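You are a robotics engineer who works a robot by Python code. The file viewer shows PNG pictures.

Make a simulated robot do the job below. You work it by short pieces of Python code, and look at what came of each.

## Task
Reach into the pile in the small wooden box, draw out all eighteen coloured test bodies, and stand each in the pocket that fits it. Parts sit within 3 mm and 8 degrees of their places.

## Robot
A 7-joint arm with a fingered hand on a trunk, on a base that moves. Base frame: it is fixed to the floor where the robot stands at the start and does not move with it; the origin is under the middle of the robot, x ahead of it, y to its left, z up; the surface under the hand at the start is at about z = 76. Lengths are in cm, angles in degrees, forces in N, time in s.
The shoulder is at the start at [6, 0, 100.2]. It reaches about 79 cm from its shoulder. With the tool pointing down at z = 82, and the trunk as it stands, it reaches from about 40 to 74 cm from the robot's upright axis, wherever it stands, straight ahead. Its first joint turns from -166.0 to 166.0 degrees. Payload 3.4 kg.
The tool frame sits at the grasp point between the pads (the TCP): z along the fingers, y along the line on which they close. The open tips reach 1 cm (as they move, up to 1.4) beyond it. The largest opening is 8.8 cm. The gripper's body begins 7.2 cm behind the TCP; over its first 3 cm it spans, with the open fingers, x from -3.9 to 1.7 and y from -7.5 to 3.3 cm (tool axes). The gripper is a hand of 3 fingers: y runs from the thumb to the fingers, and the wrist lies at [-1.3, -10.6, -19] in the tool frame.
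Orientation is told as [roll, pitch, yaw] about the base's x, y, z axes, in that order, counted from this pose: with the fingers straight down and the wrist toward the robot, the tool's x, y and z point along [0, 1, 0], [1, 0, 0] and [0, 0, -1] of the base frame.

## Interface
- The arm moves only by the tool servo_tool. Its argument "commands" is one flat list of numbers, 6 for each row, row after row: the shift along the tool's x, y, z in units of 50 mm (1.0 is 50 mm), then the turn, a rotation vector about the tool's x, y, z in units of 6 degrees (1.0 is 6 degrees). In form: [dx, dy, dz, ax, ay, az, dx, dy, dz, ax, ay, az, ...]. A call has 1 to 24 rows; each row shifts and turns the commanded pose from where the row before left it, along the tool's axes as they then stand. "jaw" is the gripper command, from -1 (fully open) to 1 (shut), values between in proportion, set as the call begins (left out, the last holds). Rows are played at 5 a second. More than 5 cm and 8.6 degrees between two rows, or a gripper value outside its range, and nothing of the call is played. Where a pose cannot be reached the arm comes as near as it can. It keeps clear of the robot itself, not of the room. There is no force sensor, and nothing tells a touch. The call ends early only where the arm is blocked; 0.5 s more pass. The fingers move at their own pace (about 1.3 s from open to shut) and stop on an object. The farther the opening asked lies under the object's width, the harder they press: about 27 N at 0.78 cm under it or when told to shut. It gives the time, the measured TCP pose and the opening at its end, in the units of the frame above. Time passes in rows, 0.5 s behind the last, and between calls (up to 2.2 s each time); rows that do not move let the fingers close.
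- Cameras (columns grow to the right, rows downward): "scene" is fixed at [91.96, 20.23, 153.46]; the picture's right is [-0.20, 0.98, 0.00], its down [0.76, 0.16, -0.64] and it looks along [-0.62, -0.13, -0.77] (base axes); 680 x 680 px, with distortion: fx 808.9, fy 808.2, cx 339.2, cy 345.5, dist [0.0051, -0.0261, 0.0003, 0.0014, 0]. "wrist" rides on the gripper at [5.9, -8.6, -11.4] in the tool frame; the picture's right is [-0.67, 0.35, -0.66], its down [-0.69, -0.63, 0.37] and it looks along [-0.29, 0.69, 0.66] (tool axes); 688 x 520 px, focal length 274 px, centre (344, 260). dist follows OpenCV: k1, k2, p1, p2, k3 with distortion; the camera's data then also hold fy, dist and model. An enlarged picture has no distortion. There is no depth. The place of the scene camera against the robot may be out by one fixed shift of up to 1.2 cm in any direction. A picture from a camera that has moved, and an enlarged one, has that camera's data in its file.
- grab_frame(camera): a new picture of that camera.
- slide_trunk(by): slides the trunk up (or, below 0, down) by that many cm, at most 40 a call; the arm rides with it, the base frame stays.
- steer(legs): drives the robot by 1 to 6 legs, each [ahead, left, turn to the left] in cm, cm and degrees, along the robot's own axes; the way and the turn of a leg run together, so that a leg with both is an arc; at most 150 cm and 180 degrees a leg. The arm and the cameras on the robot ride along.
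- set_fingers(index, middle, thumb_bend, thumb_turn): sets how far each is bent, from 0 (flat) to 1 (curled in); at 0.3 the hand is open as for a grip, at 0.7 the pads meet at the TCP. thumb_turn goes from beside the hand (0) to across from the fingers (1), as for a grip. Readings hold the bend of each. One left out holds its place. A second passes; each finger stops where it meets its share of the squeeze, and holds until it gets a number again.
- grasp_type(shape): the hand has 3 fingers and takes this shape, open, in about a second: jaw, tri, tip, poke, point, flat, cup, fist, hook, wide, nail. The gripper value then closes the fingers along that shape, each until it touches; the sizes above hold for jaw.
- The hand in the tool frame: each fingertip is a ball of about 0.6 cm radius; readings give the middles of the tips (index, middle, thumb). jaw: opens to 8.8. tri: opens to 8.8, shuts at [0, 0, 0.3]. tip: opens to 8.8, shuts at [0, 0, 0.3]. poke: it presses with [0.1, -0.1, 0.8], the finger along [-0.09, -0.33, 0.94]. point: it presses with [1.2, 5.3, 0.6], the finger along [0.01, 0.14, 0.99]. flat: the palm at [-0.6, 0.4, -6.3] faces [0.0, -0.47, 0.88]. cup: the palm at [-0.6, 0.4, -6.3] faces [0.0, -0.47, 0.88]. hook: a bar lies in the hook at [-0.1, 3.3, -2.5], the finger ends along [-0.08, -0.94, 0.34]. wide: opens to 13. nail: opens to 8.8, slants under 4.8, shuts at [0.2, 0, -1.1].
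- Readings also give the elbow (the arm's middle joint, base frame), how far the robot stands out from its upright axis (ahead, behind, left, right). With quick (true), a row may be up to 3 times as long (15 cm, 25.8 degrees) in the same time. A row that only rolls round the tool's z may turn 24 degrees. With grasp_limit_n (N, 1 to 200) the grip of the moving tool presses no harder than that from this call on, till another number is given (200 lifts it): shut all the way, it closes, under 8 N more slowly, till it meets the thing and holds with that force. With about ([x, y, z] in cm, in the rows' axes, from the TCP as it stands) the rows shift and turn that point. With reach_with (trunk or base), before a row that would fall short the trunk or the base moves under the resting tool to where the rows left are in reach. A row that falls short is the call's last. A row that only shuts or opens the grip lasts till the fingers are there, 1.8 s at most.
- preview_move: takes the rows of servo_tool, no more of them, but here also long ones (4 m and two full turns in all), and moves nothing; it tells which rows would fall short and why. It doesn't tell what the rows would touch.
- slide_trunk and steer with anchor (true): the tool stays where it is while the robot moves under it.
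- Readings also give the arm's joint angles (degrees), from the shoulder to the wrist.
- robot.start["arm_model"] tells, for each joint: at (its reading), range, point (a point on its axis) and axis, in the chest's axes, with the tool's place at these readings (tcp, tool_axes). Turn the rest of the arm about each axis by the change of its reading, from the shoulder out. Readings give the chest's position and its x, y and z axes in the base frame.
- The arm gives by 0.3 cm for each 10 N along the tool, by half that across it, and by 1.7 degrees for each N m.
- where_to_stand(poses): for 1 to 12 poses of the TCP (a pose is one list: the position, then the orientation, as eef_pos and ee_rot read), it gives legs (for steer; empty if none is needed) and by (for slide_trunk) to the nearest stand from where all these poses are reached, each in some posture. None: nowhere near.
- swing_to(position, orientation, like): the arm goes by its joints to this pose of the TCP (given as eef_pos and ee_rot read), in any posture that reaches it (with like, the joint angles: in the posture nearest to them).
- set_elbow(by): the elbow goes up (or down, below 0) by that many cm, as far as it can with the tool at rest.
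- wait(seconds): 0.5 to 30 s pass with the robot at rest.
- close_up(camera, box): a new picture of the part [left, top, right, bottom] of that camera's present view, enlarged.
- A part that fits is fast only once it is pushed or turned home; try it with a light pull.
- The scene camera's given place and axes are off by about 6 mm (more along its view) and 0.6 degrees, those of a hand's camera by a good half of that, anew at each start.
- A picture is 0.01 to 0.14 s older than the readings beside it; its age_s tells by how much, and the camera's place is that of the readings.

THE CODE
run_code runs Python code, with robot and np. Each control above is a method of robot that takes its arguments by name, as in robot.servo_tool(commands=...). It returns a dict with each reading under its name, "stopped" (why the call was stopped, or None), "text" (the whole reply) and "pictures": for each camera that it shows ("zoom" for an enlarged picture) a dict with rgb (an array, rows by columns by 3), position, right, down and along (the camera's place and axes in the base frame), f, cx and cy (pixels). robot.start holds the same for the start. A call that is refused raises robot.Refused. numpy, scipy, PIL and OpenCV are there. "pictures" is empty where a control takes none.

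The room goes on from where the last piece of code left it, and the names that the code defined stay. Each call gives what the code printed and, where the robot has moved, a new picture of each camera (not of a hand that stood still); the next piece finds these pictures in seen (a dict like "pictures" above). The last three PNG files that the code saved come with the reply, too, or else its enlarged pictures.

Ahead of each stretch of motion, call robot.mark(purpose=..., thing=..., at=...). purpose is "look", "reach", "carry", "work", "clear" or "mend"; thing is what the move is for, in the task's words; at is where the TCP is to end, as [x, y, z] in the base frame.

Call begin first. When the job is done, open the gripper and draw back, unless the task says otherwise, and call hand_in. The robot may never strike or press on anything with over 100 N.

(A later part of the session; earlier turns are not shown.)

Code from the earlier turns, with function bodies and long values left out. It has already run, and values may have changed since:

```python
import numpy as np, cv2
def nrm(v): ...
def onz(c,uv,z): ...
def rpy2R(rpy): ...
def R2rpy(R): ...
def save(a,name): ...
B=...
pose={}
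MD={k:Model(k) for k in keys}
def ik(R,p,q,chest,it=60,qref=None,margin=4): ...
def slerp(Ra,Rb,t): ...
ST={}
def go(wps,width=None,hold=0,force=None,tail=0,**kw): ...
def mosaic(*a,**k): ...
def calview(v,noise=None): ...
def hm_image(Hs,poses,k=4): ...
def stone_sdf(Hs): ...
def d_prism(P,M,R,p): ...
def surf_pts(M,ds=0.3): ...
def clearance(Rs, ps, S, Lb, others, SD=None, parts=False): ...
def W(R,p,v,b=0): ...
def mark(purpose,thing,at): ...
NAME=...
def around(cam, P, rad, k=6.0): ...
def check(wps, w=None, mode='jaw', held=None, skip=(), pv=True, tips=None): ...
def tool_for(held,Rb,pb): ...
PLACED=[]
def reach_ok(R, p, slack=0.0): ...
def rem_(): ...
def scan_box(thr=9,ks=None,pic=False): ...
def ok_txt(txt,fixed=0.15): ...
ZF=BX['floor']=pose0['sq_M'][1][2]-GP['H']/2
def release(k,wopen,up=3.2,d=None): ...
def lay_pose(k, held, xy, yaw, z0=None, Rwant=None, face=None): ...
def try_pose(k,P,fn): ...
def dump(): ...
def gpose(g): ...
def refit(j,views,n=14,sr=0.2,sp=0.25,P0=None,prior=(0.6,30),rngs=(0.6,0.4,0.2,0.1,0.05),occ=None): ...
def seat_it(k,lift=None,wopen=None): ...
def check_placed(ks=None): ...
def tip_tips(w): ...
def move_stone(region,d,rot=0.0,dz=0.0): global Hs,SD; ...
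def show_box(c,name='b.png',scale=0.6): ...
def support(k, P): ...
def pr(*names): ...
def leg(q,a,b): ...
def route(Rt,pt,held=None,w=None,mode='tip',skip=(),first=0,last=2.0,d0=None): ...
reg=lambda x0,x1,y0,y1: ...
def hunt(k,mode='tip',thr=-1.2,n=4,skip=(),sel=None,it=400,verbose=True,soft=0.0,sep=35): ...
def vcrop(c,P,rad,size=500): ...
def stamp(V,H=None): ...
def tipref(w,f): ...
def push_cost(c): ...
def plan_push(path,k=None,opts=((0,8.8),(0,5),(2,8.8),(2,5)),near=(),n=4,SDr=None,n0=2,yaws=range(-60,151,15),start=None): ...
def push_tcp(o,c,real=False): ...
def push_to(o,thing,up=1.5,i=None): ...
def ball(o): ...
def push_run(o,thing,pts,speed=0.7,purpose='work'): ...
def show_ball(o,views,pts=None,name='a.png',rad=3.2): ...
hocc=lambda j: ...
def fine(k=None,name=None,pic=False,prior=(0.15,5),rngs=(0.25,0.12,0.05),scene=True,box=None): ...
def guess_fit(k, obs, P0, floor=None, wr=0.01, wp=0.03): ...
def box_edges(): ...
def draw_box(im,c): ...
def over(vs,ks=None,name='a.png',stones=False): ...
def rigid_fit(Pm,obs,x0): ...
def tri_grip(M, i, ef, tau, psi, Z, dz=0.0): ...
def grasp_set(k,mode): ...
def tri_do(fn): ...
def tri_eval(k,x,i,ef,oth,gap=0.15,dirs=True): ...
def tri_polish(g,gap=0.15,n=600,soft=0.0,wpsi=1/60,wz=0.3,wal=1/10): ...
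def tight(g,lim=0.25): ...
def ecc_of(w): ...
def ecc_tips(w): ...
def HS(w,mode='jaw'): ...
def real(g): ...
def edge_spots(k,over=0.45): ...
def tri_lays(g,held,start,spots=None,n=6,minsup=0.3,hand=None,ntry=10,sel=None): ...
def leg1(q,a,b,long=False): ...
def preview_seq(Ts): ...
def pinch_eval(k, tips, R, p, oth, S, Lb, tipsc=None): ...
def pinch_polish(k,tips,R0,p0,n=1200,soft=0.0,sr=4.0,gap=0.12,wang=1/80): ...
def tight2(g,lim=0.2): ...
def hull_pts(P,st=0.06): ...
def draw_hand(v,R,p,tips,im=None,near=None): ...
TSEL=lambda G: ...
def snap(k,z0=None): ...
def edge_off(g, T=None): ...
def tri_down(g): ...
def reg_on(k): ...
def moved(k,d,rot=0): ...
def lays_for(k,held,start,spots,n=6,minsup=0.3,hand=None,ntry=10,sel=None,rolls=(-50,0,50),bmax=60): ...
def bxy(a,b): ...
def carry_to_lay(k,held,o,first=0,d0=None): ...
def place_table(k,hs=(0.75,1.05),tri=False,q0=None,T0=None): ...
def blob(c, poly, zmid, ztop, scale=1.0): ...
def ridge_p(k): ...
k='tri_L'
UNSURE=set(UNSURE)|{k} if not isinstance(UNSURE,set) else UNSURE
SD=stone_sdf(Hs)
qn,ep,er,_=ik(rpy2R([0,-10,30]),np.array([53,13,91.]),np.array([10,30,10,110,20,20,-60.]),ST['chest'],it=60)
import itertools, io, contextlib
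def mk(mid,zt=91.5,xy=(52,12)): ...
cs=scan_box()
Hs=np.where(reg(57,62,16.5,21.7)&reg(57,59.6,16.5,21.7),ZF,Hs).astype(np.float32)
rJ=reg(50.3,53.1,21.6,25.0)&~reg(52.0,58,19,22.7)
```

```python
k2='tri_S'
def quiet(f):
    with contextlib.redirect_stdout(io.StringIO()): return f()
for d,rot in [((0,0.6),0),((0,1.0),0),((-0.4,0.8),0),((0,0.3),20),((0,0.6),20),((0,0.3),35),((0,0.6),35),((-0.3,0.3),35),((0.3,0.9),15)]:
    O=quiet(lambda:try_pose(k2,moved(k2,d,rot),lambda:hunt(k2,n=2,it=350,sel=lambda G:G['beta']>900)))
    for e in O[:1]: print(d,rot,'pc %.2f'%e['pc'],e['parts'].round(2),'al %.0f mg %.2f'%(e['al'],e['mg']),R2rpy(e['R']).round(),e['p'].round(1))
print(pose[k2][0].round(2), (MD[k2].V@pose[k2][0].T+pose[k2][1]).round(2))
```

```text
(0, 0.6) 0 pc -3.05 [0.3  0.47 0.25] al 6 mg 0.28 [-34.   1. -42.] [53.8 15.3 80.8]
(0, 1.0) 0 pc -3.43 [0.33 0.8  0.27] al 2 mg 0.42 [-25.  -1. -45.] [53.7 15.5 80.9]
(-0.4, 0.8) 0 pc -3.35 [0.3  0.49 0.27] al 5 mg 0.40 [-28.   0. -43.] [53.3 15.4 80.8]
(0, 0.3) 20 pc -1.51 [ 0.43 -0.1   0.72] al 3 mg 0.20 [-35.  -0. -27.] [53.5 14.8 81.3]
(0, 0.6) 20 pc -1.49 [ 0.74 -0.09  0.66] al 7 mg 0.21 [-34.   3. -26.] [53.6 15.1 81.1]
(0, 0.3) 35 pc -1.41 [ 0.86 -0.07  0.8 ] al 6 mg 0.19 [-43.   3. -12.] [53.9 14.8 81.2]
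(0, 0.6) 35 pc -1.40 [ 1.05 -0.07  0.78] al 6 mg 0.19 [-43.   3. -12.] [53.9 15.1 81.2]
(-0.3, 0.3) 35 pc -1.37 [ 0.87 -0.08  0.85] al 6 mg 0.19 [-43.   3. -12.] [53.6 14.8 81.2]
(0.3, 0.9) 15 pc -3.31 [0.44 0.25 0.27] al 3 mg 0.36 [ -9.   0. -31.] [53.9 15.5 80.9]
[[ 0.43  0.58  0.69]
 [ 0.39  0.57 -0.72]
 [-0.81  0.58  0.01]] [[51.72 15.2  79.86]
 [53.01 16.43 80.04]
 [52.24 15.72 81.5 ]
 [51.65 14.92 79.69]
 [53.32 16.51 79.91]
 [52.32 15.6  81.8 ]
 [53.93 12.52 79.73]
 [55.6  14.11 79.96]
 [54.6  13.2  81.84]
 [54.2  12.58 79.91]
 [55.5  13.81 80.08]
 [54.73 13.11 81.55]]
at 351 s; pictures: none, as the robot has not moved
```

```python
def drag_pinch(k,A,Bp,d,wgap=0.45,rolls=range(-60,61,6),pitches=range(-24,25,6),skip=(),n=4):
    # A, Bp: the two ball middles at contact; the hand may lean about their line and a little across it
    out=[]; oth={j:pose[j] for j in rem_() if j!=k and j not in skip}; w=np.linalg.norm(Bp-A)-1.2; S,Lb=HS(round(w+wgap,1),'tip'); t=tip_tips(w); far=(np.linalg.norm(S[:,:3]-t[0],axis=1)>1.0)&(np.linalg.norm(S[:,:3]-t[2],axis=1)>1.0)
    for sg in (1,-1):
        u=nrm(Bp-A)*sg; yaw=np.degrees(np.arctan2(u[1],u[0])); pit=-np.degrees(np.arcsin(u[2]))
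        for ro in rolls:
            for pi_ in pitches:
                R=rpy2R([ro,pit+pi_,yaw]); p=(A+Bp)/2-R@(t[0]+t[2])/2
                Ps=np.array([p,p+d,p+[0,0,1.5]]); c=clearance(np.array([R]*3),Ps,S,Lb,oth,SD,parts=True).min(0)
                own=(d_prism(S[far,:3]@R.T+p,MD[k],*pose[k])-S[far,3]).min()
                out.append(dict(R=R,p=p,c=c,own=own,w=w,sc=min(c.min(),own+0.1,0.6)-0.012*abs(pi_)-0.002*abs(ro)))
    out.sort(key=lambda o:-o['sc']); out=out[:60]; ok=reach_ok(np.array([o['R'] for o in out]),np.array([o['p'] for o in out])); out=[o for o,a in zip(out,ok) if a]
    for o in out[:n]: print(R2rpy(o['R']).round(),o['p'].round(2),o['c'].round(2),'own %.2f w %.2f sc %.2f'%(o['own'],o['w'],o['sc']))
    return out
def ridge_balls(k,s,dep):
    Rb,pb=pose[k]; Pv=np.c_[MD[k].P,np.zeros(3)]@Rb.T; i=Pv[:,2].argmax(); up=nrm(Pv[i]); l=np.cross(Rb[:,2],up); top=pb+Pv[i]+Rb[:,2]*s
    # contact dep below the apex
    hw=dep*np.tan(np.radians(30)); return [top-up*dep+sg*l*hw+0.6*(sg*l*np.cos(np.radians(30))+up*0.5) for sg in (-1,1)]
dS=np.array([-0.35,0.85,0])
for s in (-1.0,-0.5,0):
    print(s); D=drag_pinch(k2,*ridge_balls(k2,s,0.8),dS)
```

```text
-1.0
[-24.  12.  44.] [52.79 15.26 81.54] [1.23 0.47 0.47] own 0.62 w 0.76 sc 0.21
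[-18.  12.  44.] [52.81 15.24 81.55] [1.11 0.45 0.45] own 0.64 w 0.76 sc 0.19
[-30.  12.  44.] [52.77 15.28 81.53] [1.25 0.47 0.46] own 0.59 w 0.76 sc 0.19
[-12.  12.  44.] [52.83 15.23 81.55] [0.99 0.43 0.42] own 0.66 w 0.76 sc 0.18
-0.5
[-18.   6.  44.] [53.14 14.86 81.56] [0.59 0.59 0.72] own 0.73 w 0.76 sc 0.41
[-24.   6.  44.] [53.12 14.88 81.55] [0.72 0.59 0.75] own 0.71 w 0.76 sc 0.40
[-30.   6.  44.] [53.1  14.9  81.54] [0.84 0.58 0.78] own 0.69 w 0.76 sc 0.38
[-24.   0.  44.] [53.1  14.87 81.55] [0.58 0.49 0.88] own 0.79 w 0.76 sc 0.37
0
[-42.  -6.  44.] [53.38 14.54 81.52] [0.48 0.59 0.97] own 0.79 w 0.76 sc 0.40
[-42.   0.  44.] [53.4  14.55 81.52] [0.49 0.72 1.04] own 0.72 w 0.76 sc 0.33
[-36.   0.  44.] [53.41 14.54 81.53] [0.47 0.76 1.08] own 0.75 w 0.76 sc 0.32
[-48.   0.  44.] [53.38 14.57 81.5 ] [0.47 0.67 0.96] own 0.69 w 0.76 sc 0.31
at 351 s; pictures: none, as the robot has not moved
```

```python
A_,B_=ridge_balls(k2,-0.5,0.8); D=drag_pinch(k2,A_,B_,dS,rolls=(-24,),pitches=(3,)); dg=D[0]
l1=leg(ST['q'],ST['act'],(dg['R'],dg['p'])); print(l1[0].round(),np.round(l1[1:],2))
P2=moved(k2,dS[:2]); O=try_pose(k2,P2,lambda:hunt(k2,n=3,it=400,sel=lambda G:G['beta']>900)); e=O[0]
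l2=leg(l1[0],(dg['R'],dg['p']),(e['R'],e['p'])); print(l2[0].round(),np.round(l2[1:],2))
h2=(k2,e['R'].T@P2[0],e['R'].T@(P2[1]-e['p']))
hw=np.linalg.norm(MD[k2].P[0])*np.sqrt(3)/2
sp=[(tuple(bxy(-12.75-0.45+hw,b)[:2]),B['yaw']+90) for b in (-9,-6,-3,-1.5,0,1.5,3,6,9,12)]+[(tuple(bxy(12.75+0.45-hw,b)[:2]),B['yaw']+90) for b in (-12,-9,-3,0,3,9,12)]
L=lays_for(k2,h2,(l2[0],(e['R'],e['p'])),sp)
```

```text
[-24.  -3.  44.] [53.09 14.86 81.55] [0.4  0.45 0.86] own 0.82 w 0.76 sc 0.31
[-10.  28.  10. 116.  27. -11. -63.] [  0.01   3.94  30.64 114.49  47.54   6.9 ]
tri_S pc -3.34 [0.31 0.55 0.26] al 4 mg 0.39 beta 999 [-24.   0. -43.] [53.3 15.5 80.8]
[-67.  84. -78.  65.  36.  74.  48.] [  0.02   4.25  32.26 111.18  87.12   5.34]
at 351 s; pictures: none, as the robot has not moved
```

```python
D=drag_pinch(k2,A_,B_,dS,rolls=(-24,),pitches=(6,)); dg=D[0]
Tn=(rpy2R([0,-10,30]),np.array([53,13,91.]))
L=lays_for(k2,h2,(qn,Tn),sp,n=8)
for q0 in ([9,44,36,104,65,-25,-30],[-20,40,-20,104,20,20,10]):
    q_,ep,er,_=ik(e['R'],e['p'],np.array(q0,float),ST['chest'],it=80); print(q_.round(),ep,er)
```

```text
[-24.   0.  44.] [53.1  14.87 81.55] [0.58 0.49 0.88] own 0.79 w 0.76 sc 0.37
[-16.  60.  28.  64. 114. -86. -89.] 0.00943977620533485 0.013155669928281807
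[-60.  70. -54.  64.   7.  69.  61.] 0.01890026625429834 0.01857041441248278
at 351 s; pictures: none, as the robot has not moved
```

```python
placed={j:pose[j] for j in PLACED}
for xy,yaw in sp[:10]:
    for yw in (90,-90):
        P=lay_pose(k2,h2,np.array(xy,float),yaw,Rwant=rpy2R([-24,0,yw])); T=tool_for(h2,*P); Pk=surf_pts(MD[k2],0.5)@P[0].T+P[1]
        print(np.round(xy,1),R2rpy(T[0]).round(),'sup %.2f'%support(k2,P),reach_ok(T[0][None],T[1][None])[0],'body %.2f'%min(d_prism(Pk,MD[j],*placed[j]).min() for j in placed),clearance(T[0][None],T[1][None],*HS(4.3,'tip'),placed,None,parts=True)[0].round(2),leg(qn,Tn,T)[1].round(2))
pr('plan','place_table')
```

```text
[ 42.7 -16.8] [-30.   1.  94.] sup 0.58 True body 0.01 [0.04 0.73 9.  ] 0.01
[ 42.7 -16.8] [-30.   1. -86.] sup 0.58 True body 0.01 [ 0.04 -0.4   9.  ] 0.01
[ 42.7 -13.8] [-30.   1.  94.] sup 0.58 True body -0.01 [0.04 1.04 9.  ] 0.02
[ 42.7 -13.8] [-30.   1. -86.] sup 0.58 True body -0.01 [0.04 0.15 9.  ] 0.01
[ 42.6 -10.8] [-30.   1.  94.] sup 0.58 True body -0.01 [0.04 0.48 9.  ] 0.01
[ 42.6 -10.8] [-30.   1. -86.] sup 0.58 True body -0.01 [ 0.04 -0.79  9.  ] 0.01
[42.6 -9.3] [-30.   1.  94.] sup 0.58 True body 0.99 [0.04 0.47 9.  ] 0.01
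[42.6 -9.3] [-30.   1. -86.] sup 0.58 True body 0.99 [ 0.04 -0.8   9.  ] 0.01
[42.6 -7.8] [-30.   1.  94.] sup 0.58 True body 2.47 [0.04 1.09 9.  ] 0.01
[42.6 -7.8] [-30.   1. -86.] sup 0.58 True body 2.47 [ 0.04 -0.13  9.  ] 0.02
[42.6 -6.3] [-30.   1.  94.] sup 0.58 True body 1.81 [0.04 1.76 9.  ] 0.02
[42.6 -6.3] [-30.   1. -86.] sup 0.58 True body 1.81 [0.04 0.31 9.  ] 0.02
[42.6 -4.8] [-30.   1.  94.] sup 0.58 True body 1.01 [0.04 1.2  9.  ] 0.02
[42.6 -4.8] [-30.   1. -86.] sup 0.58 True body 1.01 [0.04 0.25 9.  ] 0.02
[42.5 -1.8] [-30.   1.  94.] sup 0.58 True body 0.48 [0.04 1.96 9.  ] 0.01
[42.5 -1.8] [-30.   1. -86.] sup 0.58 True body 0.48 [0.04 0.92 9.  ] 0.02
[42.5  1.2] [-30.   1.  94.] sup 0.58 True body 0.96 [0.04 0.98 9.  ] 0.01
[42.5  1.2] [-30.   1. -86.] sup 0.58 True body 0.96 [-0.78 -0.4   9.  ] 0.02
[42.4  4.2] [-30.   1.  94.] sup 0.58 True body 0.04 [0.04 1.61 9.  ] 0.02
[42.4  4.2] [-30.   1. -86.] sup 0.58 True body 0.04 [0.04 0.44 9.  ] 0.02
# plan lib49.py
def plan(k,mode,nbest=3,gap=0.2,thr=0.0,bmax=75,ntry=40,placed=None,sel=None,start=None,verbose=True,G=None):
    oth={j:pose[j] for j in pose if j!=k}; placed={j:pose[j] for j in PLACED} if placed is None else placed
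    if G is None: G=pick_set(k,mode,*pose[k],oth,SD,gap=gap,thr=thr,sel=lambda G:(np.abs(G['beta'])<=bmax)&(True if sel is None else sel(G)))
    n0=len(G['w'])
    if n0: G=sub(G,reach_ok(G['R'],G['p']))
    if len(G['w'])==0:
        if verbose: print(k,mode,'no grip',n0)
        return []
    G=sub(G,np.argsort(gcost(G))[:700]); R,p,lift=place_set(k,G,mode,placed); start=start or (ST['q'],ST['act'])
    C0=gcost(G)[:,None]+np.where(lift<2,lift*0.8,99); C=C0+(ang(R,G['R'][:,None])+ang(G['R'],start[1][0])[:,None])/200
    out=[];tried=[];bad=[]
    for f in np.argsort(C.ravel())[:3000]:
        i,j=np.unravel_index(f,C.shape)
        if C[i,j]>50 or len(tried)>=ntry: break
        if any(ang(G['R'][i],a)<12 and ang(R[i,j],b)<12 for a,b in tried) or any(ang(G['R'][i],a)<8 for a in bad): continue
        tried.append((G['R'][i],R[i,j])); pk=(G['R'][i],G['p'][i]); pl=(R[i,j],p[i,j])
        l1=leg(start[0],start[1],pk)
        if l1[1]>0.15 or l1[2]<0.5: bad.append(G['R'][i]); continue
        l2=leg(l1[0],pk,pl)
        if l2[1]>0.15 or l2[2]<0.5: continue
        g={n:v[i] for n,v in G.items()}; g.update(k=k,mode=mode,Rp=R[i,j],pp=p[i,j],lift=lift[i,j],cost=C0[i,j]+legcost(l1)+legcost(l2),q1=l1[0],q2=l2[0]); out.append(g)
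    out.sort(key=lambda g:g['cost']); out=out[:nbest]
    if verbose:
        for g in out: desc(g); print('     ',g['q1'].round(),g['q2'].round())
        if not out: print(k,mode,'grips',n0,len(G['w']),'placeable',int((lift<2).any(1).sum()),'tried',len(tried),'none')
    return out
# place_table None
at 351 s; pictures: none, as the robot has not moved
```

```python
h2b=(k2,h2[1],h2[2]-e['R'].T@[0,0,0.2])
L=lays_for(k2,h2b,(qn,Tn),sp,n=6)
print('from postures at the pick')
for q0 in (l2[0],[-16,60,28,64,114,-86,-89]): 
    q_,ep,er,_=ik(e['R'],e['p'],np.array(q0,float),ST['chest'],it=80); print(q_.round()); L_=lays_for(k2,h2b,(q_,(e['R'],e['p'])),sp[3:7],n=3)
```

```text
[42.6 -6.3] lay [-30.   1.  94.] sup 0.6 total 0.36 tri_S tip cost -0.76 cl 0.49 al 0 cv 0 mg 0.75/1.16 beta -38 h 0.90 w 2.01 lift 0.1 pick [ 53 -31  -1] place [-38  -1  91]
      [  82.   41.   56.  124.   22.   35. -156.] [  86.   65.   38.  117.   66.   54. -120.] [  58.   57.   46.   90.   23.   39. -152.]
[42.6 -4.8] lay [-30.   1.  94.] sup 0.6 total 0.37 tri_S tip cost -0.74 cl 0.49 al 0 cv 0 mg 0.75/1.16 beta -38 h 0.90 w 2.01 lift 0.1 pick [ 53 -31  -1] place [-38  -1  91]
      [  81.   40.   57.  125.   23.   33. -155.] [  87.   65.   39.  120.   67.   52. -123.] [  58.   57.   46.   90.   23.   39. -152.]
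[42.6 -6.3] lay [-30.   1. -86.] sup 0.6 total 0.53 tri_S tip cost -0.70 cl 0.49 al 0 cv 0 mg 0.75/1.16 beta 38 h 0.90 w 2.01 lift 0.1 pick [ -52   29 -178] place [ 38  -1 -91]
      [-41.  55. -48.  93.  -1.  71.  76.] [ -4.  56. -44.  90.  51.  97.  91.] [-57.  67. -65. 108.  29.  13. 101.]
[42.6 -4.8] lay [-30.   1. -86.] sup 0.6 total 0.53 tri_S tip cost -0.70 cl 0.49 al 0 cv 0 mg 1.05/1.16 beta 38 h 1.20 w 2.01 lift 0.1 pick [ -52   29 -178] place [ 38  -1 -91]
      [-43.  55. -49.  92.   1.  72.  76.] [ -7.  55. -45.  93.  52.  96.  91.] [-57.  67. -65. 108.  31.  13. 100.]
[42.6 -7.8] lay [-30.   1.  94.] sup 0.6 total 1.00 tri_S tip cost -0.13 cl 0.44 al 0 cv 0 mg 0.75/1.16 beta -38 h 0.90 w 2.01 lift 0.1 pick [ 52  29 179] place [-38  -1  31]
      [  82.   41.   55.  122.   21.   37. -156.] [  11.   46.   28.  101.  -52.   81. -104.] [ -7.  34. -15. 113. -12. -19. -32.]
[42.6 -9.3] lay [-30.   1.  94.] sup 0.6 total 1.00 tri_S tip cost -0.14 cl 0.44 al 0 cv 0 mg 1.05/1.16 beta -38 h 1.20 w 2.01 lift 0.1 pick [ 52  29 179] place [-38  -1  31]
      [  83.   42.   54.  119.   20.   39. -156.] [  13.   46.   28.  102.  -53.   79. -105.] [ -7.  34. -14. 113. -10. -19. -33.]
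from postures at the pick
[-66.  84. -78.  64.  36.  74.  48.]
[42.6 -4.8] lay [-30.   1. -86.] sup 0.6 total 0.59 tri_S tip cost 0.17 cl 0.49 al 0 cv 0 mg 0.75/1.16 beta 53 h 0.90 w 2.01 lift 0.1 pick [ -37   29 -178] place [ 53  -1 -91]
      [-57.  82. -79.  92.  37.  80.  51.] [-31.  71. -75. 102.  72. 104.  91.] [-72. 107. -82. 114. 108.  28.  66.]
[42.6 -6.3] lay [-30.   1. -86.] sup 0.6 total 0.60 tri_S tip cost 0.19 cl 0.49 al 0 cv 0 mg 1.05/1.16 beta 53 h 1.20 w 2.01 lift 0.1 pick [ -37   29 -178] place [ 53  -1 -91]
      [-56.  82. -79.  92.  37.  79.  50.] [-28.  71. -74. 101.  72. 104.  91.] [-71. 107. -81. 114. 108.  28.  66.]
[42.6 -6.3] lay [-30.   1.  94.] sup 0.6 total 2.66 tri_S tip cost 0.81 cl 0.49 al 0 cv 0 mg 0.75/1.16 beta -38 h 0.90 w 2.01 lift 0.1 pick [ 53 -31  -1] place [-38  -1  91]
      [ -84.  -67. -104.  124.  -31.   37. -113.] [ -76.  -82. -126.  117.   37.   37. -102.] [-112.  -70. -116.   90.  -11.   37. -130.]
[-16.  60.  28.  64. 114. -86. -89.]
[42.6 -6.3] lay [-30.   1. -86.] sup 0.6 total 0.97 tri_S tip cost 0.52 cl 0.49 al 0 cv 0 mg 0.75/1.16 beta 38 h 0.90 w 2.01 lift 0.1 pick [ -52   29 -178] place [ 38  -1 -91]
      [ 13.  45.  24.  92. 130. -86. -72.] [ 69.  65.  58.  90. 159. -82. -38.] [ 14.  41.  22. 108.  81. -51.   4.]
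[42.6 -4.8] lay [-30.   1. -86.] sup 0.6 total 0.99 tri_S tip cost 0.53 cl 0.49 al 0 cv 0 mg 1.05/1.16 beta 38 h 1.20 w 2.01 lift 0.1 pick [ -52   29 -178] place [ 38  -1 -91]
      [ 11.  46.  25.  92. 131. -87. -70.] [ 69.  65.  59.  93. 159. -80. -36.] [ 14.  41.  22. 107.  80. -52.   5.]
[42.6 -4.8] lay [-30.   1.  94.] sup 0.6 total 1.82 tri_S tip cost -0.39 cl 0.49 al 0 cv 0 mg 0.75/1.16 beta -38 h 0.90 w 2.01 lift 0.1 pick [ 53 -31  -1] place [-38  -1  91]
      [  69.   32.   43.  126.   42.   38. -170.] [  71.   57.   25.  120.   80.   65. -127.] [  49.   51.   33.   90.   40.   43. -163.]
at 351 s; pictures: none, as the robot has not moved
```

```python
release('tri_L',4.0,up=3.2)
k=k2; Rr=dg['R']; tgt=dg['p']+[0,0,1.8]
wps=route(Rr,tgt,w=2.0); txt=check(wps,w=1.3,mode='tip'); assert ok_txt(txt,0.0)
mark('reach',NAME[k],dg['p']); go(wps,width=1.3)
c=fine(k,prior=(0.2,5),pic=True); print(ST['r']['fingertips']); check_placed(['tri_L'])
```

```text
rows 3 hand: fixed 0.69@0% bodies -0.14@0% stones 9.00@0% | ik 0.02 arm 3.9 q [42, 62, 38, 63, 20, 54, -137]
5 rows t 353.7  at [63.78 -8.37 83.99] [-32.3, -2.3, 91.0] w 3.93 | act-cmd [ 0.1  -0.05 -0.23] [-0.18  0.12 -0.03] q [42, 63, 38, 62, 19, 55, -136] chest 100.35
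path height 89.5 room 0.64
rows 10 hand: fixed 0.57@94% bodies 1.37@98% stones 3.03@98% | ik 0.03 arm 3.9 q [-27, 25, -8, 114, 23, -2, -54] | every row is in reach
10 rows t 356.4  at [53.23 15.11 83.3 ] [-24.1, 0.5, 43.6] w 1.31 | act-cmd [ 0.23  0.19 -0.28] [-0.37  0.06 -0.15] q [-27, 26, -8, 114, 20, -2, -51] chest 100.41
cam {'n': 182, 'inl': 0.9, 'rot': array([ 0.07,  0.19, -0.02]), 'sh': array([-0.06,  0.04,  0.01])}
tri_S moved [-0.   -0.04 -0.01] [-0.2  0.3  0.2] {'inl': [0.68, 0.68], 'med': 0.0056}
[[0.16, 1.23, 0.3], [-0.79, -0.26, -3.9], [-0.01, -1.34, 0.22]]
tri_L off [ 0.03 -0.03  0.03] [ 0.8 -0.7  0.9] [0.47]
at 356 s; pictures: scene, wrist, a.png
```

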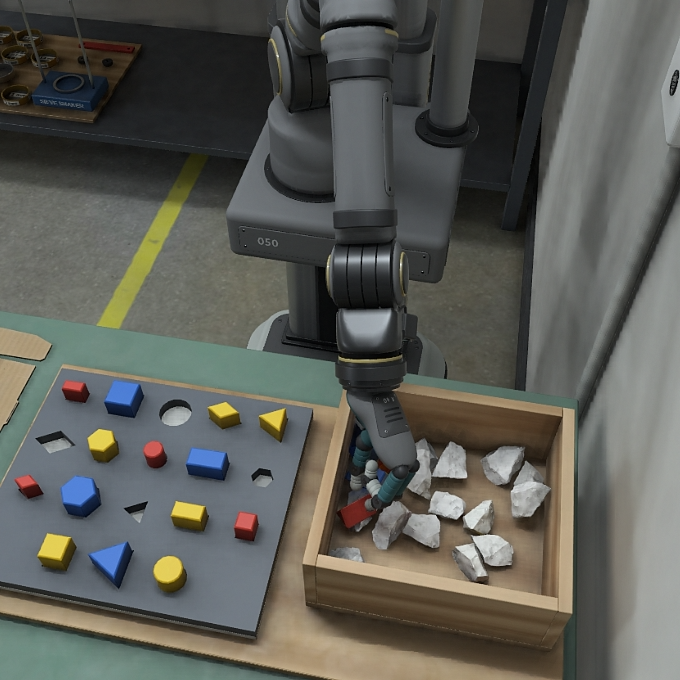

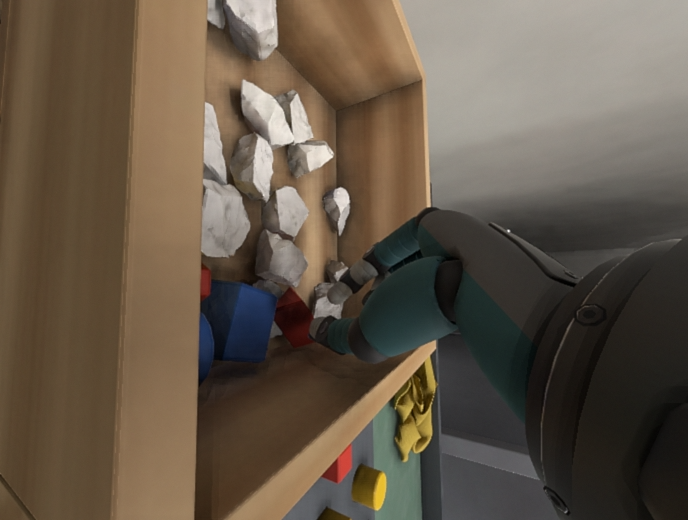

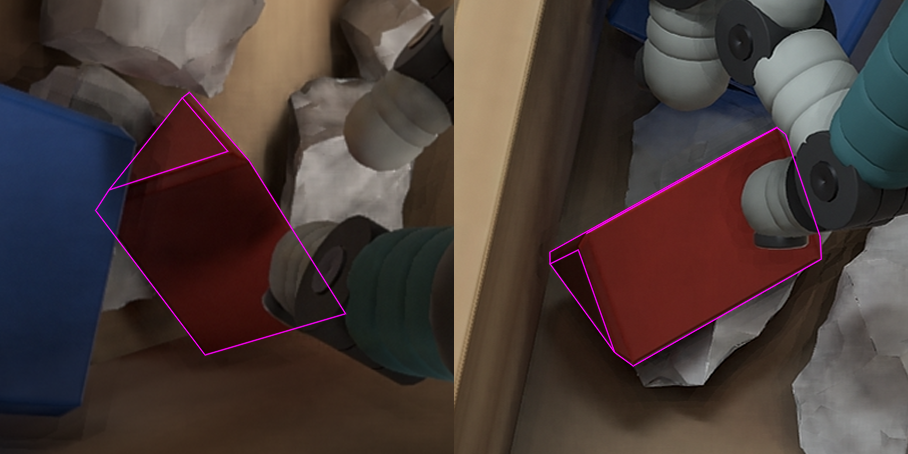

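```python
A_,B_=ridge_balls(k,-0.5,0.8); t=tip_tips(0.76); pr_=(A_+B_)/2-Rr@(t[0]+t[2])/2
go([W(Rr,pr_+[0,0,0.8],1.5,0.5),W(Rr,pr_,0.7)])
c=fine(None); print((ST['act'][1]-pr_).round(2))
r=go([],hold=1,width=0.0,force=3.5); print(r['width'],r['fingertips'])
c=fine(None); R_,p_=ST['act']; p0_drag=p_.copy(); d=np.array([-0.45,1.1,0.0])
assert r['width']>0.1
mark('work',NAME[k],p_+d); r=go([W(R_,p_+d,0.4)]); print(r['width'],r['fingertips'])
UNSURE=set(UNSURE)|{k}
c=fine(None); R_,p_=ST['act']; print((p_-p0_drag).round(2))
cs=calview(around('scene',pose[k][1]+d,4.5)); old=pose[k]
refit(k,[c,cs],P0=moved(k,d[:2]),occ=hocc(k))
over([vcrop(c,pose[k][1],4,650),vcrop(cs,pose[k][1],4,650)],[k,'rh_L'])
```

```text
2 rows t 357.3  at [53.06 14.8  81.53] [-24.1, 0.3, 43.6] w 1.31 | act-cmd [ 0.12  0.2  -0.29] [-0.33  0.24 -0.34] q [-23, 28, -4, 114, 19, -5, -51] chest 100.41
cam {'n': 125, 'inl': 1.0, 'rot': array([0.06, 0.03, 0.06]), 'sh': array([ 0.04, -0.  ,  0.  ])}
[ 0.   -0.03 -0.02]
1 rows t 358.6  at [53.14 14.76 81.65] [-24.1, 0.4, 43.6] w 0.3 | act-cmd [ 0.2   0.16 -0.18] [-0.4   0.12 -0.19] q [-23, 28, -4, 114, 19, -5, -51] chest 100.41
0.3 [[0.06, 0.81, 0.42], [-0.82, -0.23, -4.38], [-0.01, -1.03, 0.29]]
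cam {'n': 119, 'inl': 0.92, 'rot': array([ 0.28,  0.11, -0.33]), 'sh': array([-0.05,  0.24,  0.02])}
3 rows t 359.9  at [52.67 15.77 81.61] [-24.1, 0.4, 43.6] w 0.26 | act-cmd [ 0.18  0.07 -0.21] [-0.4   0.23 -0.29] q [-28, 28, -8, 114, 21, -5, -51] chest 100.41
0.26 [[0.06, 0.81, 0.42], [-0.84, -0.3, -4.49], [-0.01, -1.03, 0.29]]
cam {'n': 48, 'inl': 0.98, 'rot': array([ 0.02, -0.01,  0.06]), 'sh': array([ 0.  ,  0.11, -0.05])}
[-0.4   0.87 -0.09]
tri_S [53.   15.33 80.46] moved [-0.57  0.9  -0.02] 5 {'inl': [0.49, 0.49], 'med': 0.0049} lowest 1.46
at 360 s; pictures: scene, wrist, a.png
```

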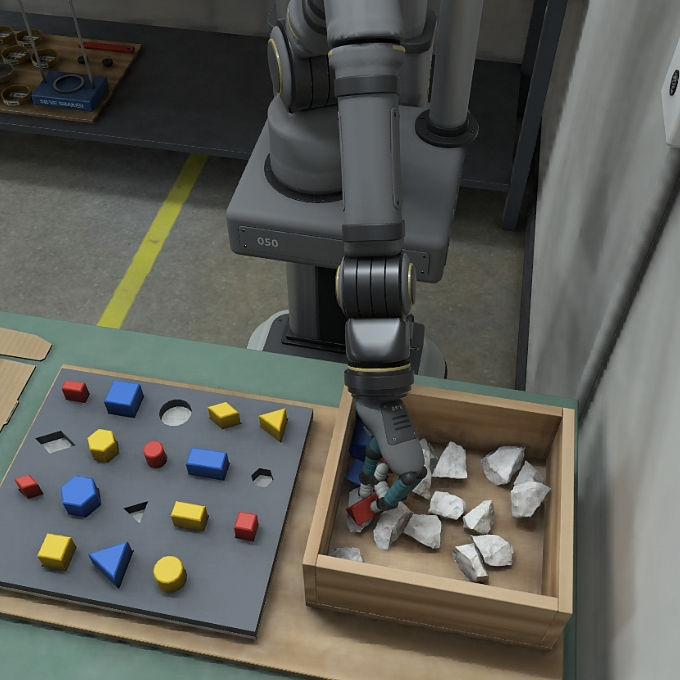

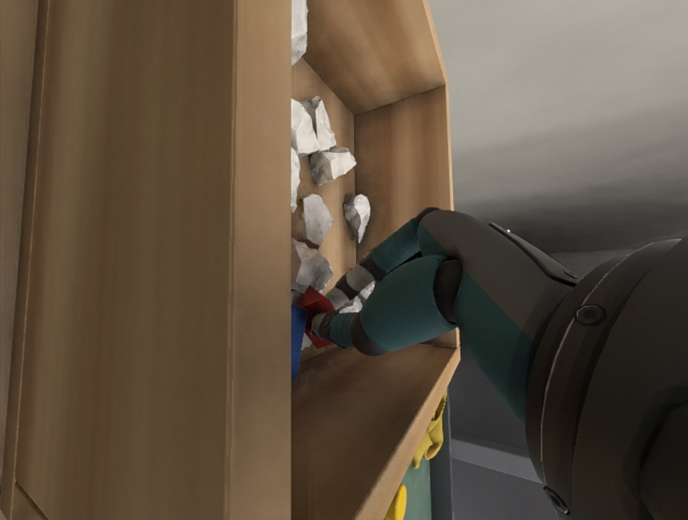

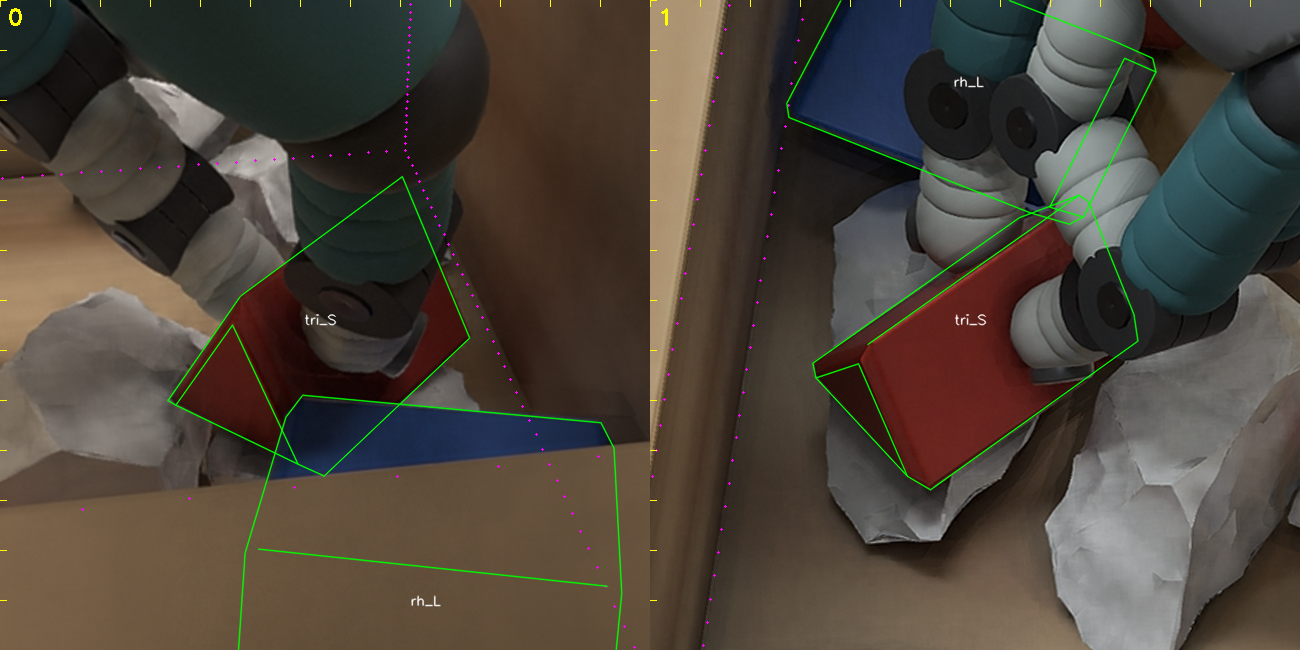

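```python
v1=vcrop(cs,pose[k][1],4,650)
pM=[(185,228),(245,185),(350,180),(440,250),(385,420),(325,500),(300,540),(218,543),(178,485)]
PM=np.array([onz(v1,np.array(u,float),79.55) for u in pM]); print(PM.round(1)[:,:2].tolist())
top=PM.mean(0)+(PM-PM.mean(0))*0.85; top[:,2]=79.8; low=PM.copy(); low[:,2]=ZF
Hs=stamp(hull_pts(np.vstack([PM,top,low])),Hs.copy()); SD=stone_sdf(Hs)
O=hunt(k,n=4,it=600,sel=lambda G:G['beta']>900,sep=20)
for e in O:
    l=leg(ST['q'],ST['act'],(e['R'],e['p'])); print(l[0].round(),np.round(l[1:],2)); tight(e,0.35)
print((MD[k].V@pose[k][0].T+pose[k][1])[:,2].round(2))
```

```text
[[51.4, 13.3], [50.7, 14.0], [50.4, 15.3], [51.3, 16.6], [53.7, 16.2], [54.9, 15.6], [55.5, 15.4], [55.7, 14.4], [55.0, 13.8]]
tri_S pc -3.46 [0.34 0.4  0.24] al 2 mg 0.45 beta 999 [-28.  -0. -43.] [53.1 15.4 80.8]
tri_S pc -3.32 [0.3  0.42 0.25] al 2 mg 0.42 beta 999 [-15.  -1. -42.] [53.  15.4 80.8]
tri_S pc -0.77 [ 0.17  0.53 -0.04] al 10 mg 0.23 beta 999 [  8.   7. 133.] [52.9 15.7 81. ]
[-64.  81. -72.  61.  26.  75.  51.] [  0.02   4.12  31.3  101.44  86.51   9.74]
   3 [ 0.2  3.3 -0.7  0.7] [55.81 13.51 81.38] st 1.15 fix 0.34 rh_L 3.39
   0 [0.  2.6 0.3 0.6] [54.86 13.57 80.55] st 0.28 fix 0.54 rh_L 3.35
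   2 [ 0.  -2.6  0.2  0.6] [51.09 17.11 80.62] st 0.24 fix 1.74 rh_L 0.40
   3 [ 0.  -2.9  0.5  0.3] [50.74 17.23 80.33] st 0.33 fix 1.72 rh_L 0.68
[-72.  75. -72.  78.  32.  60.  51.] [  0.03   4.38  34.79 101.5   85.73   9.74]
   3 [ 0.2  3.5 -1.3  0.7] [55.98 13.54 82.05] st 1.76 fix 0.35 rh_L 3.72
   3 [ 0.2  3.4 -0.7  0.7] [55.75 13.47 81.53] st 1.28 fix 0.30 rh_L 3.37
   0 [0.  2.6 0.3 0.6] [54.93 13.64 80.58] st 0.27 fix 0.61 rh_L 3.39
   3 [-0.9  2.6 -2.6  0.8] [54.81 13.59 83.67] st 3.10 fix 0.34 rh_L 3.37
   2 [ 0.  -2.6  0.2  0.6] [51.01 17.16 80.62] st 0.25 fix 1.74 rh_L 0.42
   3 [ 0.  -3.   0.5  0.3] [50.69 17.33 80.3 ] st 0.33 fix 1.70 rh_L 0.76
[ -11.   71.    6.   34.   17.   96. -118.] [  0.04   3.83   2.   134.26  92.38   9.74]
   0 [0.  2.8 0.3 0.6] [50.94 17.65 80.38] st 0.07 fix 1.51 rh_L 0.88
   3 [ 0.  -3.6 -3.2  0.9] [55.38 13.66 84.58] st 3.95 fix 0.33 rh_L 4.28
   3 [ 0.  -3.5 -2.7  0.9] [55.36 13.59 84.05] st 3.45 fix 0.28 rh_L 3.97
   3 [ 0.  -3.5 -2.1  0.8] [55.33 13.51 83.51] st 2.95 fix 0.23 rh_L 3.69
   3 [ 0.  -3.5 -1.6  0.8] [55.3  13.43 82.97] st 2.46 fix 0.17 rh_L 3.43
   3 [ 0.  -3.3 -1.1  0.8] [55.19 13.46 82.51] st 2.04 fix 0.26 rh_L 3.18
   3 [ 0.  -3.2 -0.7  0.7] [55.08 13.49 82.05] st 1.63 fix 0.35 rh_L 2.94
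   3 [0.  3.1 0.7 0.3] [50.76 17.79 80.  ] st 0.19 fix 1.40 rh_L 1.23
   4 [ 0.2 -3.3 -5.4  1.2] [55.11 14.1  86.73] st 5.32 fix 0.51 rh_L 5.30
[79.89 79.95 81.47 79.73 79.81 81.78 79.78 79.86 81.83 79.94 80.   81.53]
at 360 s; pictures: none, as the robot has not moved
```

```python
g=dict(O[1]); Rb,pb=pose[k]; g['ot']=g['ot']+Rb.T@[0,0,0.12]; Rg,pg=gpose(g); tight(g,0.35); print(g['wo'],g['w'])
R_,p_=ST['act']; tgt=pg+[0,0,2.0]
for zt,dy in ((85,1.0),(86,1.0),(86,1.8)):
    wps=[W(R_,p_+[0,0,1.5],1.5,0.6),W(slerp(R_,Rg,0.5),np.r_[(p_+tgt)[:2]/2+[0,dy],zt],3.0,2),W(Rg,tgt+[0,0.5,0.9],2.5,0.6),W(Rg,tgt,1.5)]
    check(wps,w=g['wo'],mode='tip',skip=(k,)); check(wps,w=2.0,mode='tip',skip=(k,),pv=False)
```

```text
3 [ 0.2  3.5 -1.3  0.7] [55.98 13.54 82.17] st 1.87 fix 0.35 rh_L 3.76
   3 [ 0.2  3.4 -0.7  0.7] [55.75 13.47 81.65] st 1.38 fix 0.30 rh_L 3.41
   3 [-0.9  2.6 -2.6  0.8] [54.81 13.59 83.79] st 3.22 fix 0.34 rh_L 3.44
4.05 3.5750000000000073
rows 13 hand: fixed 0.30@98% bodies 0.16@0% stones 0.61@0% | ik 0.03 arm 4.2 q [-75, 81, -83, 80, 44, 65, 42] | every row is in reach
rows 13 hand: fixed 0.34@98% bodies 0.30@0% stones 0.72@0% | ik 0.03 arm 4.2 q [-75, 81, -83, 80, 44, 65, 42]
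rows 13 hand: fixed 0.30@98% bodies 0.16@0% stones 0.61@0% | ik 0.02 arm 4.2 q [-75, 81, -83, 80, 44, 65, 42] | every row is in reach
rows 13 hand: fixed 0.34@98% bodies 0.30@0% stones 0.72@0% | ik 0.02 arm 4.2 q [-75, 81, -83, 80, 44, 65, 42]
rows 13 hand: fixed 0.30@98% bodies 0.16@0% stones 0.61@0% | ik 0.02 arm 4.2 q [-75, 81, -83, 80, 44, 65, 42] | every row is in reach
rows 13 hand: fixed 0.34@98% bodies 0.30@0% stones 0.72@0% | ik 0.02 arm 4.2 q [-75, 81, -83, 80, 44, 65, 42]
at 360 s; pictures: scene, wrist
```

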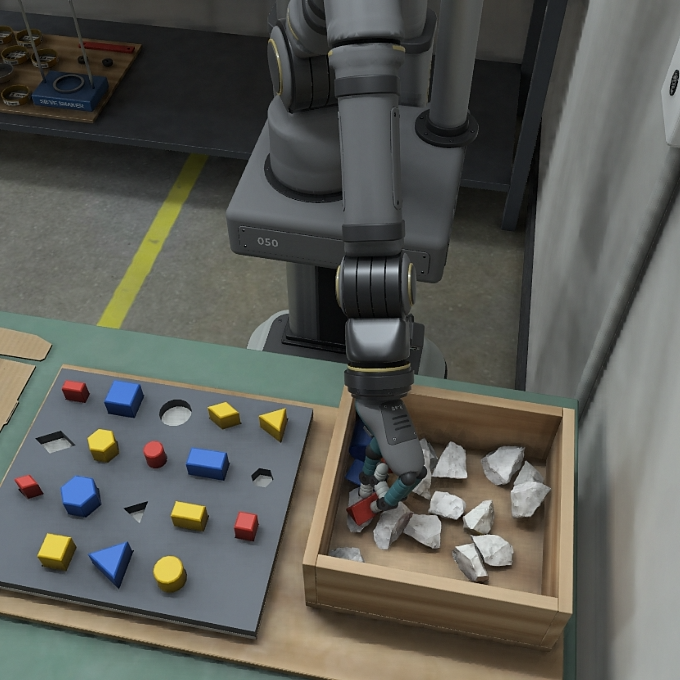

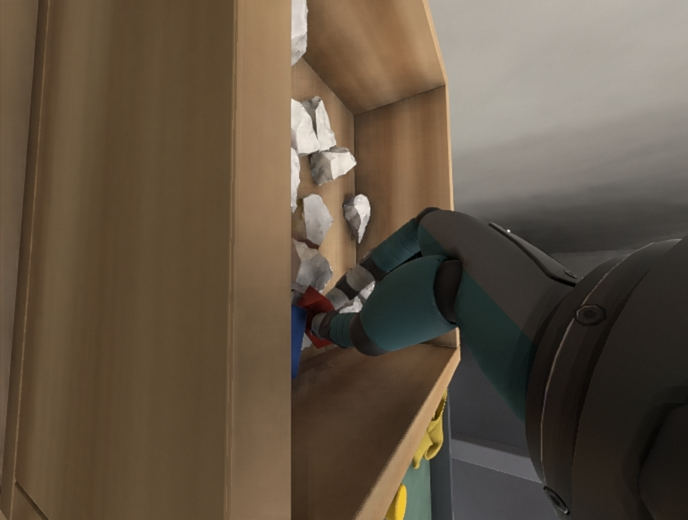

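```python
wps=[W(R_,p_+[0,0,1.5],1.5,0.6),W(slerp(R_,Rg,0.5),np.r_[(p_+tgt)[:2]/2+[0,1.2],85.3],3.0,2),W(Rg,tgt+[0,0.6,0.9],2.5,0.6),W(Rg,tgt+[0,0.1,0],1.5)]
mark('reach',NAME[k],pg); go(wps,width=g['wo'],hold=1)
c=fine(k,prior=(0.3,6)); R_,p_=ST['act']; print(ST['r']['fingertips'])
cs=calview(around('scene',pose[k][1],5))
over([vcrop(c,pose[k][1],4.5,700),vcrop(cs,pose[k][1],4.5,700)],[k,'rh_L'],stones=True); tight(g,0.35)
```

```text
14 rows t 364.4  at [53.02 15.61 82.96] [-15.2, -0.6, -42.0] w 3.96 | act-cmd [ 0.2   0.24 -0.27] [-0.25  0.1  -0.37] q [-74, 80, -81, 78, 40, 65, 45] chest 100.41
cam {'n': 236, 'inl': 0.78, 'rot': array([-0.  ,  0.06, -0.51]), 'sh': array([ 0.25, -0.12,  0.09])}
tri_S moved [0.16 0.06 0.31] [-1.6  0.7 -2. ] {'inl': [0.65, 0.12], 'med': 0.0061}
[[-0.02, 2.65, 0.28], [-0.75, -0.39, -4.02], [0.04, -2.72, 0.28]]
   3 [ 0.2  3.5 -1.3  0.7] [56.1  13.54 82.5 ] st 2.20 fix 0.35 rh_L 3.99
   3 [ 0.2  3.4 -0.7  0.7] [55.85 13.47 81.98] st 1.71 fix 0.30 rh_L 3.61
at 364 s; pictures: scene, wrist, a.png
```

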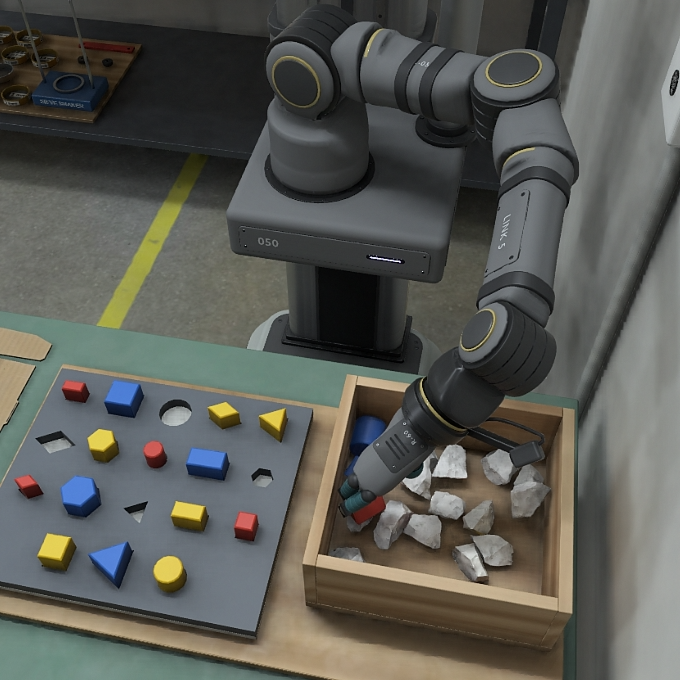

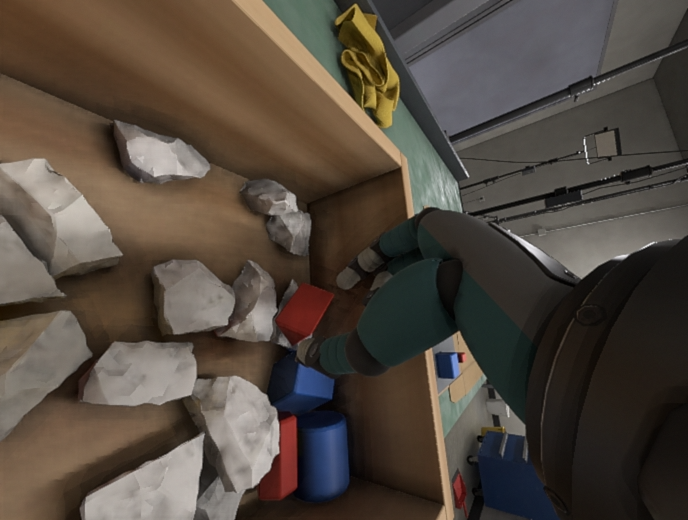

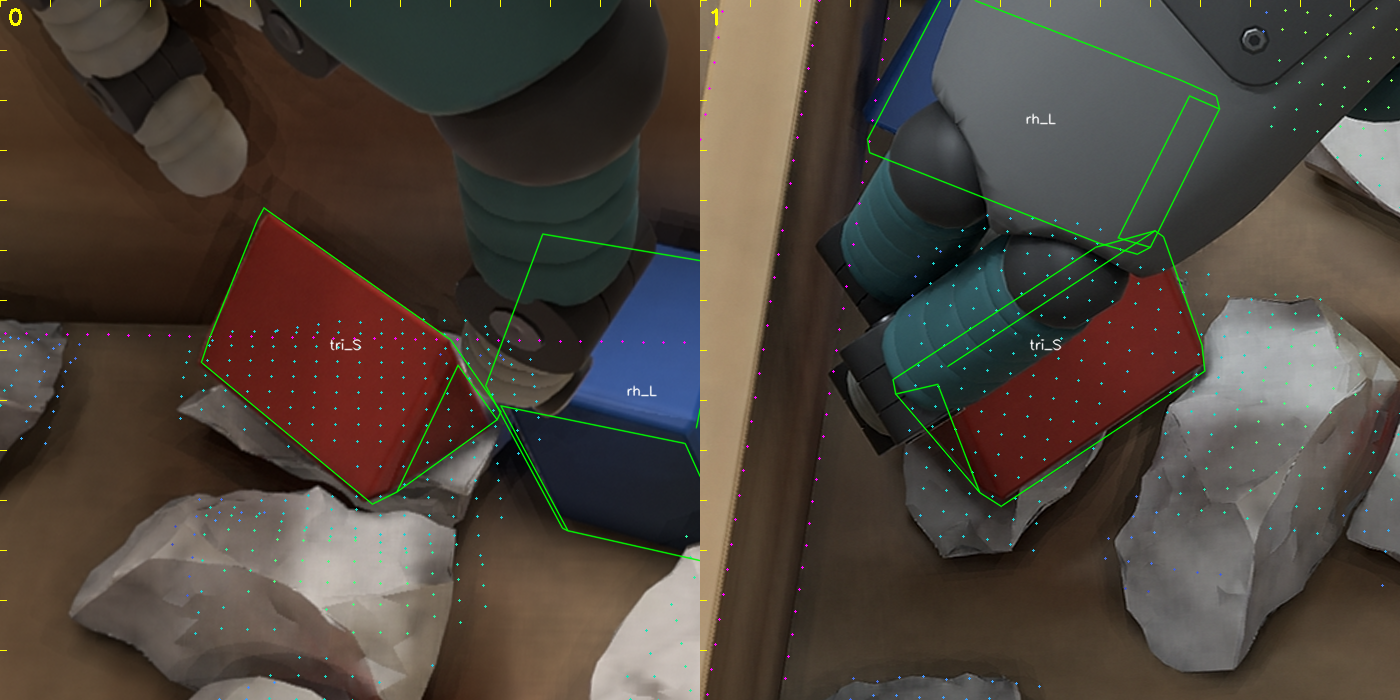

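```python
pose[k]=(Rb,pb); UNSURE=set(UNSURE)|{'rh_L','hex_S','cyl_L'}
pr('localize','fix_act')
c=fine(None,box=[0,60,520,520]); R_,p_=ST['act']; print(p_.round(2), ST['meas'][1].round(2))
cs=calview(mosaic('scene',[318,385,572,612]))
for j in ('tri_S','rh_L','hex_S','cyl_L'): refit(j,[c,cs],sr=0.05,sp=0.15,n=8,occ=hocc(j),floor=None if j=='tri_S' else ZF)
over([vcrop(c,np.array([49.5,15,80]),7,700),vcrop(cs,np.array([49.5,15,80]),7,700)])
```

```text
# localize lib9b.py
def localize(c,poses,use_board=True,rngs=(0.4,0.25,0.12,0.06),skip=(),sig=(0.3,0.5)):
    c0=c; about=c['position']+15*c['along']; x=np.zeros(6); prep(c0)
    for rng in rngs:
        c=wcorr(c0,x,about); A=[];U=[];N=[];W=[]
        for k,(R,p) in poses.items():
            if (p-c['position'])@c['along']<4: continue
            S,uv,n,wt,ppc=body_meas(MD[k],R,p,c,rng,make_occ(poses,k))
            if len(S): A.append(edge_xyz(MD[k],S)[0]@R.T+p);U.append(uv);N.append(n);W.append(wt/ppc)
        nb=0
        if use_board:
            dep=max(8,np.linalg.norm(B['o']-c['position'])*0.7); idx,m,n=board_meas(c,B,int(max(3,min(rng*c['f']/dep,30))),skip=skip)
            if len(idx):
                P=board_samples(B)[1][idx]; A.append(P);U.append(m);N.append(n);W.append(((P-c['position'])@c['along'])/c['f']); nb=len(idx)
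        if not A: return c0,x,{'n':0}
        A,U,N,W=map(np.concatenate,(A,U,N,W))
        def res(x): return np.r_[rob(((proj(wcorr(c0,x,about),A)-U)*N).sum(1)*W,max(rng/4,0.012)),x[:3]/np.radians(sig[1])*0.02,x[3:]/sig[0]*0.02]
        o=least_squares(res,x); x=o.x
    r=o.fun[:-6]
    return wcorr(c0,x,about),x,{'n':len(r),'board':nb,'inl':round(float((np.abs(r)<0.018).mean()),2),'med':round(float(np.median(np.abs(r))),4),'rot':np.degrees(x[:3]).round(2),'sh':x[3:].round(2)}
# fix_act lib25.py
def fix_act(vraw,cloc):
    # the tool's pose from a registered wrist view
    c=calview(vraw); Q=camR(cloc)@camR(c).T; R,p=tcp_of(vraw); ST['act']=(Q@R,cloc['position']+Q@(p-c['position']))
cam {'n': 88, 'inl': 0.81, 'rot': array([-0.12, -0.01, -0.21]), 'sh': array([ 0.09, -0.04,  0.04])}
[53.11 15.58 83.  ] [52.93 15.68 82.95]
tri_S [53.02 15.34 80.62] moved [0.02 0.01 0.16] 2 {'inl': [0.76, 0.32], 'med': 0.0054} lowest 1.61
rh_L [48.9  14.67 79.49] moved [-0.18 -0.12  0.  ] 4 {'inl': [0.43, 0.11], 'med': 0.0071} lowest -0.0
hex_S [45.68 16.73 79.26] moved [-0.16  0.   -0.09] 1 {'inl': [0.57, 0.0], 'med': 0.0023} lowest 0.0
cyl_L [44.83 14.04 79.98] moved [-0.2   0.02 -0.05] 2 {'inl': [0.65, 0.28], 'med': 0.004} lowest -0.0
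at 364 s; pictures: a.png
```

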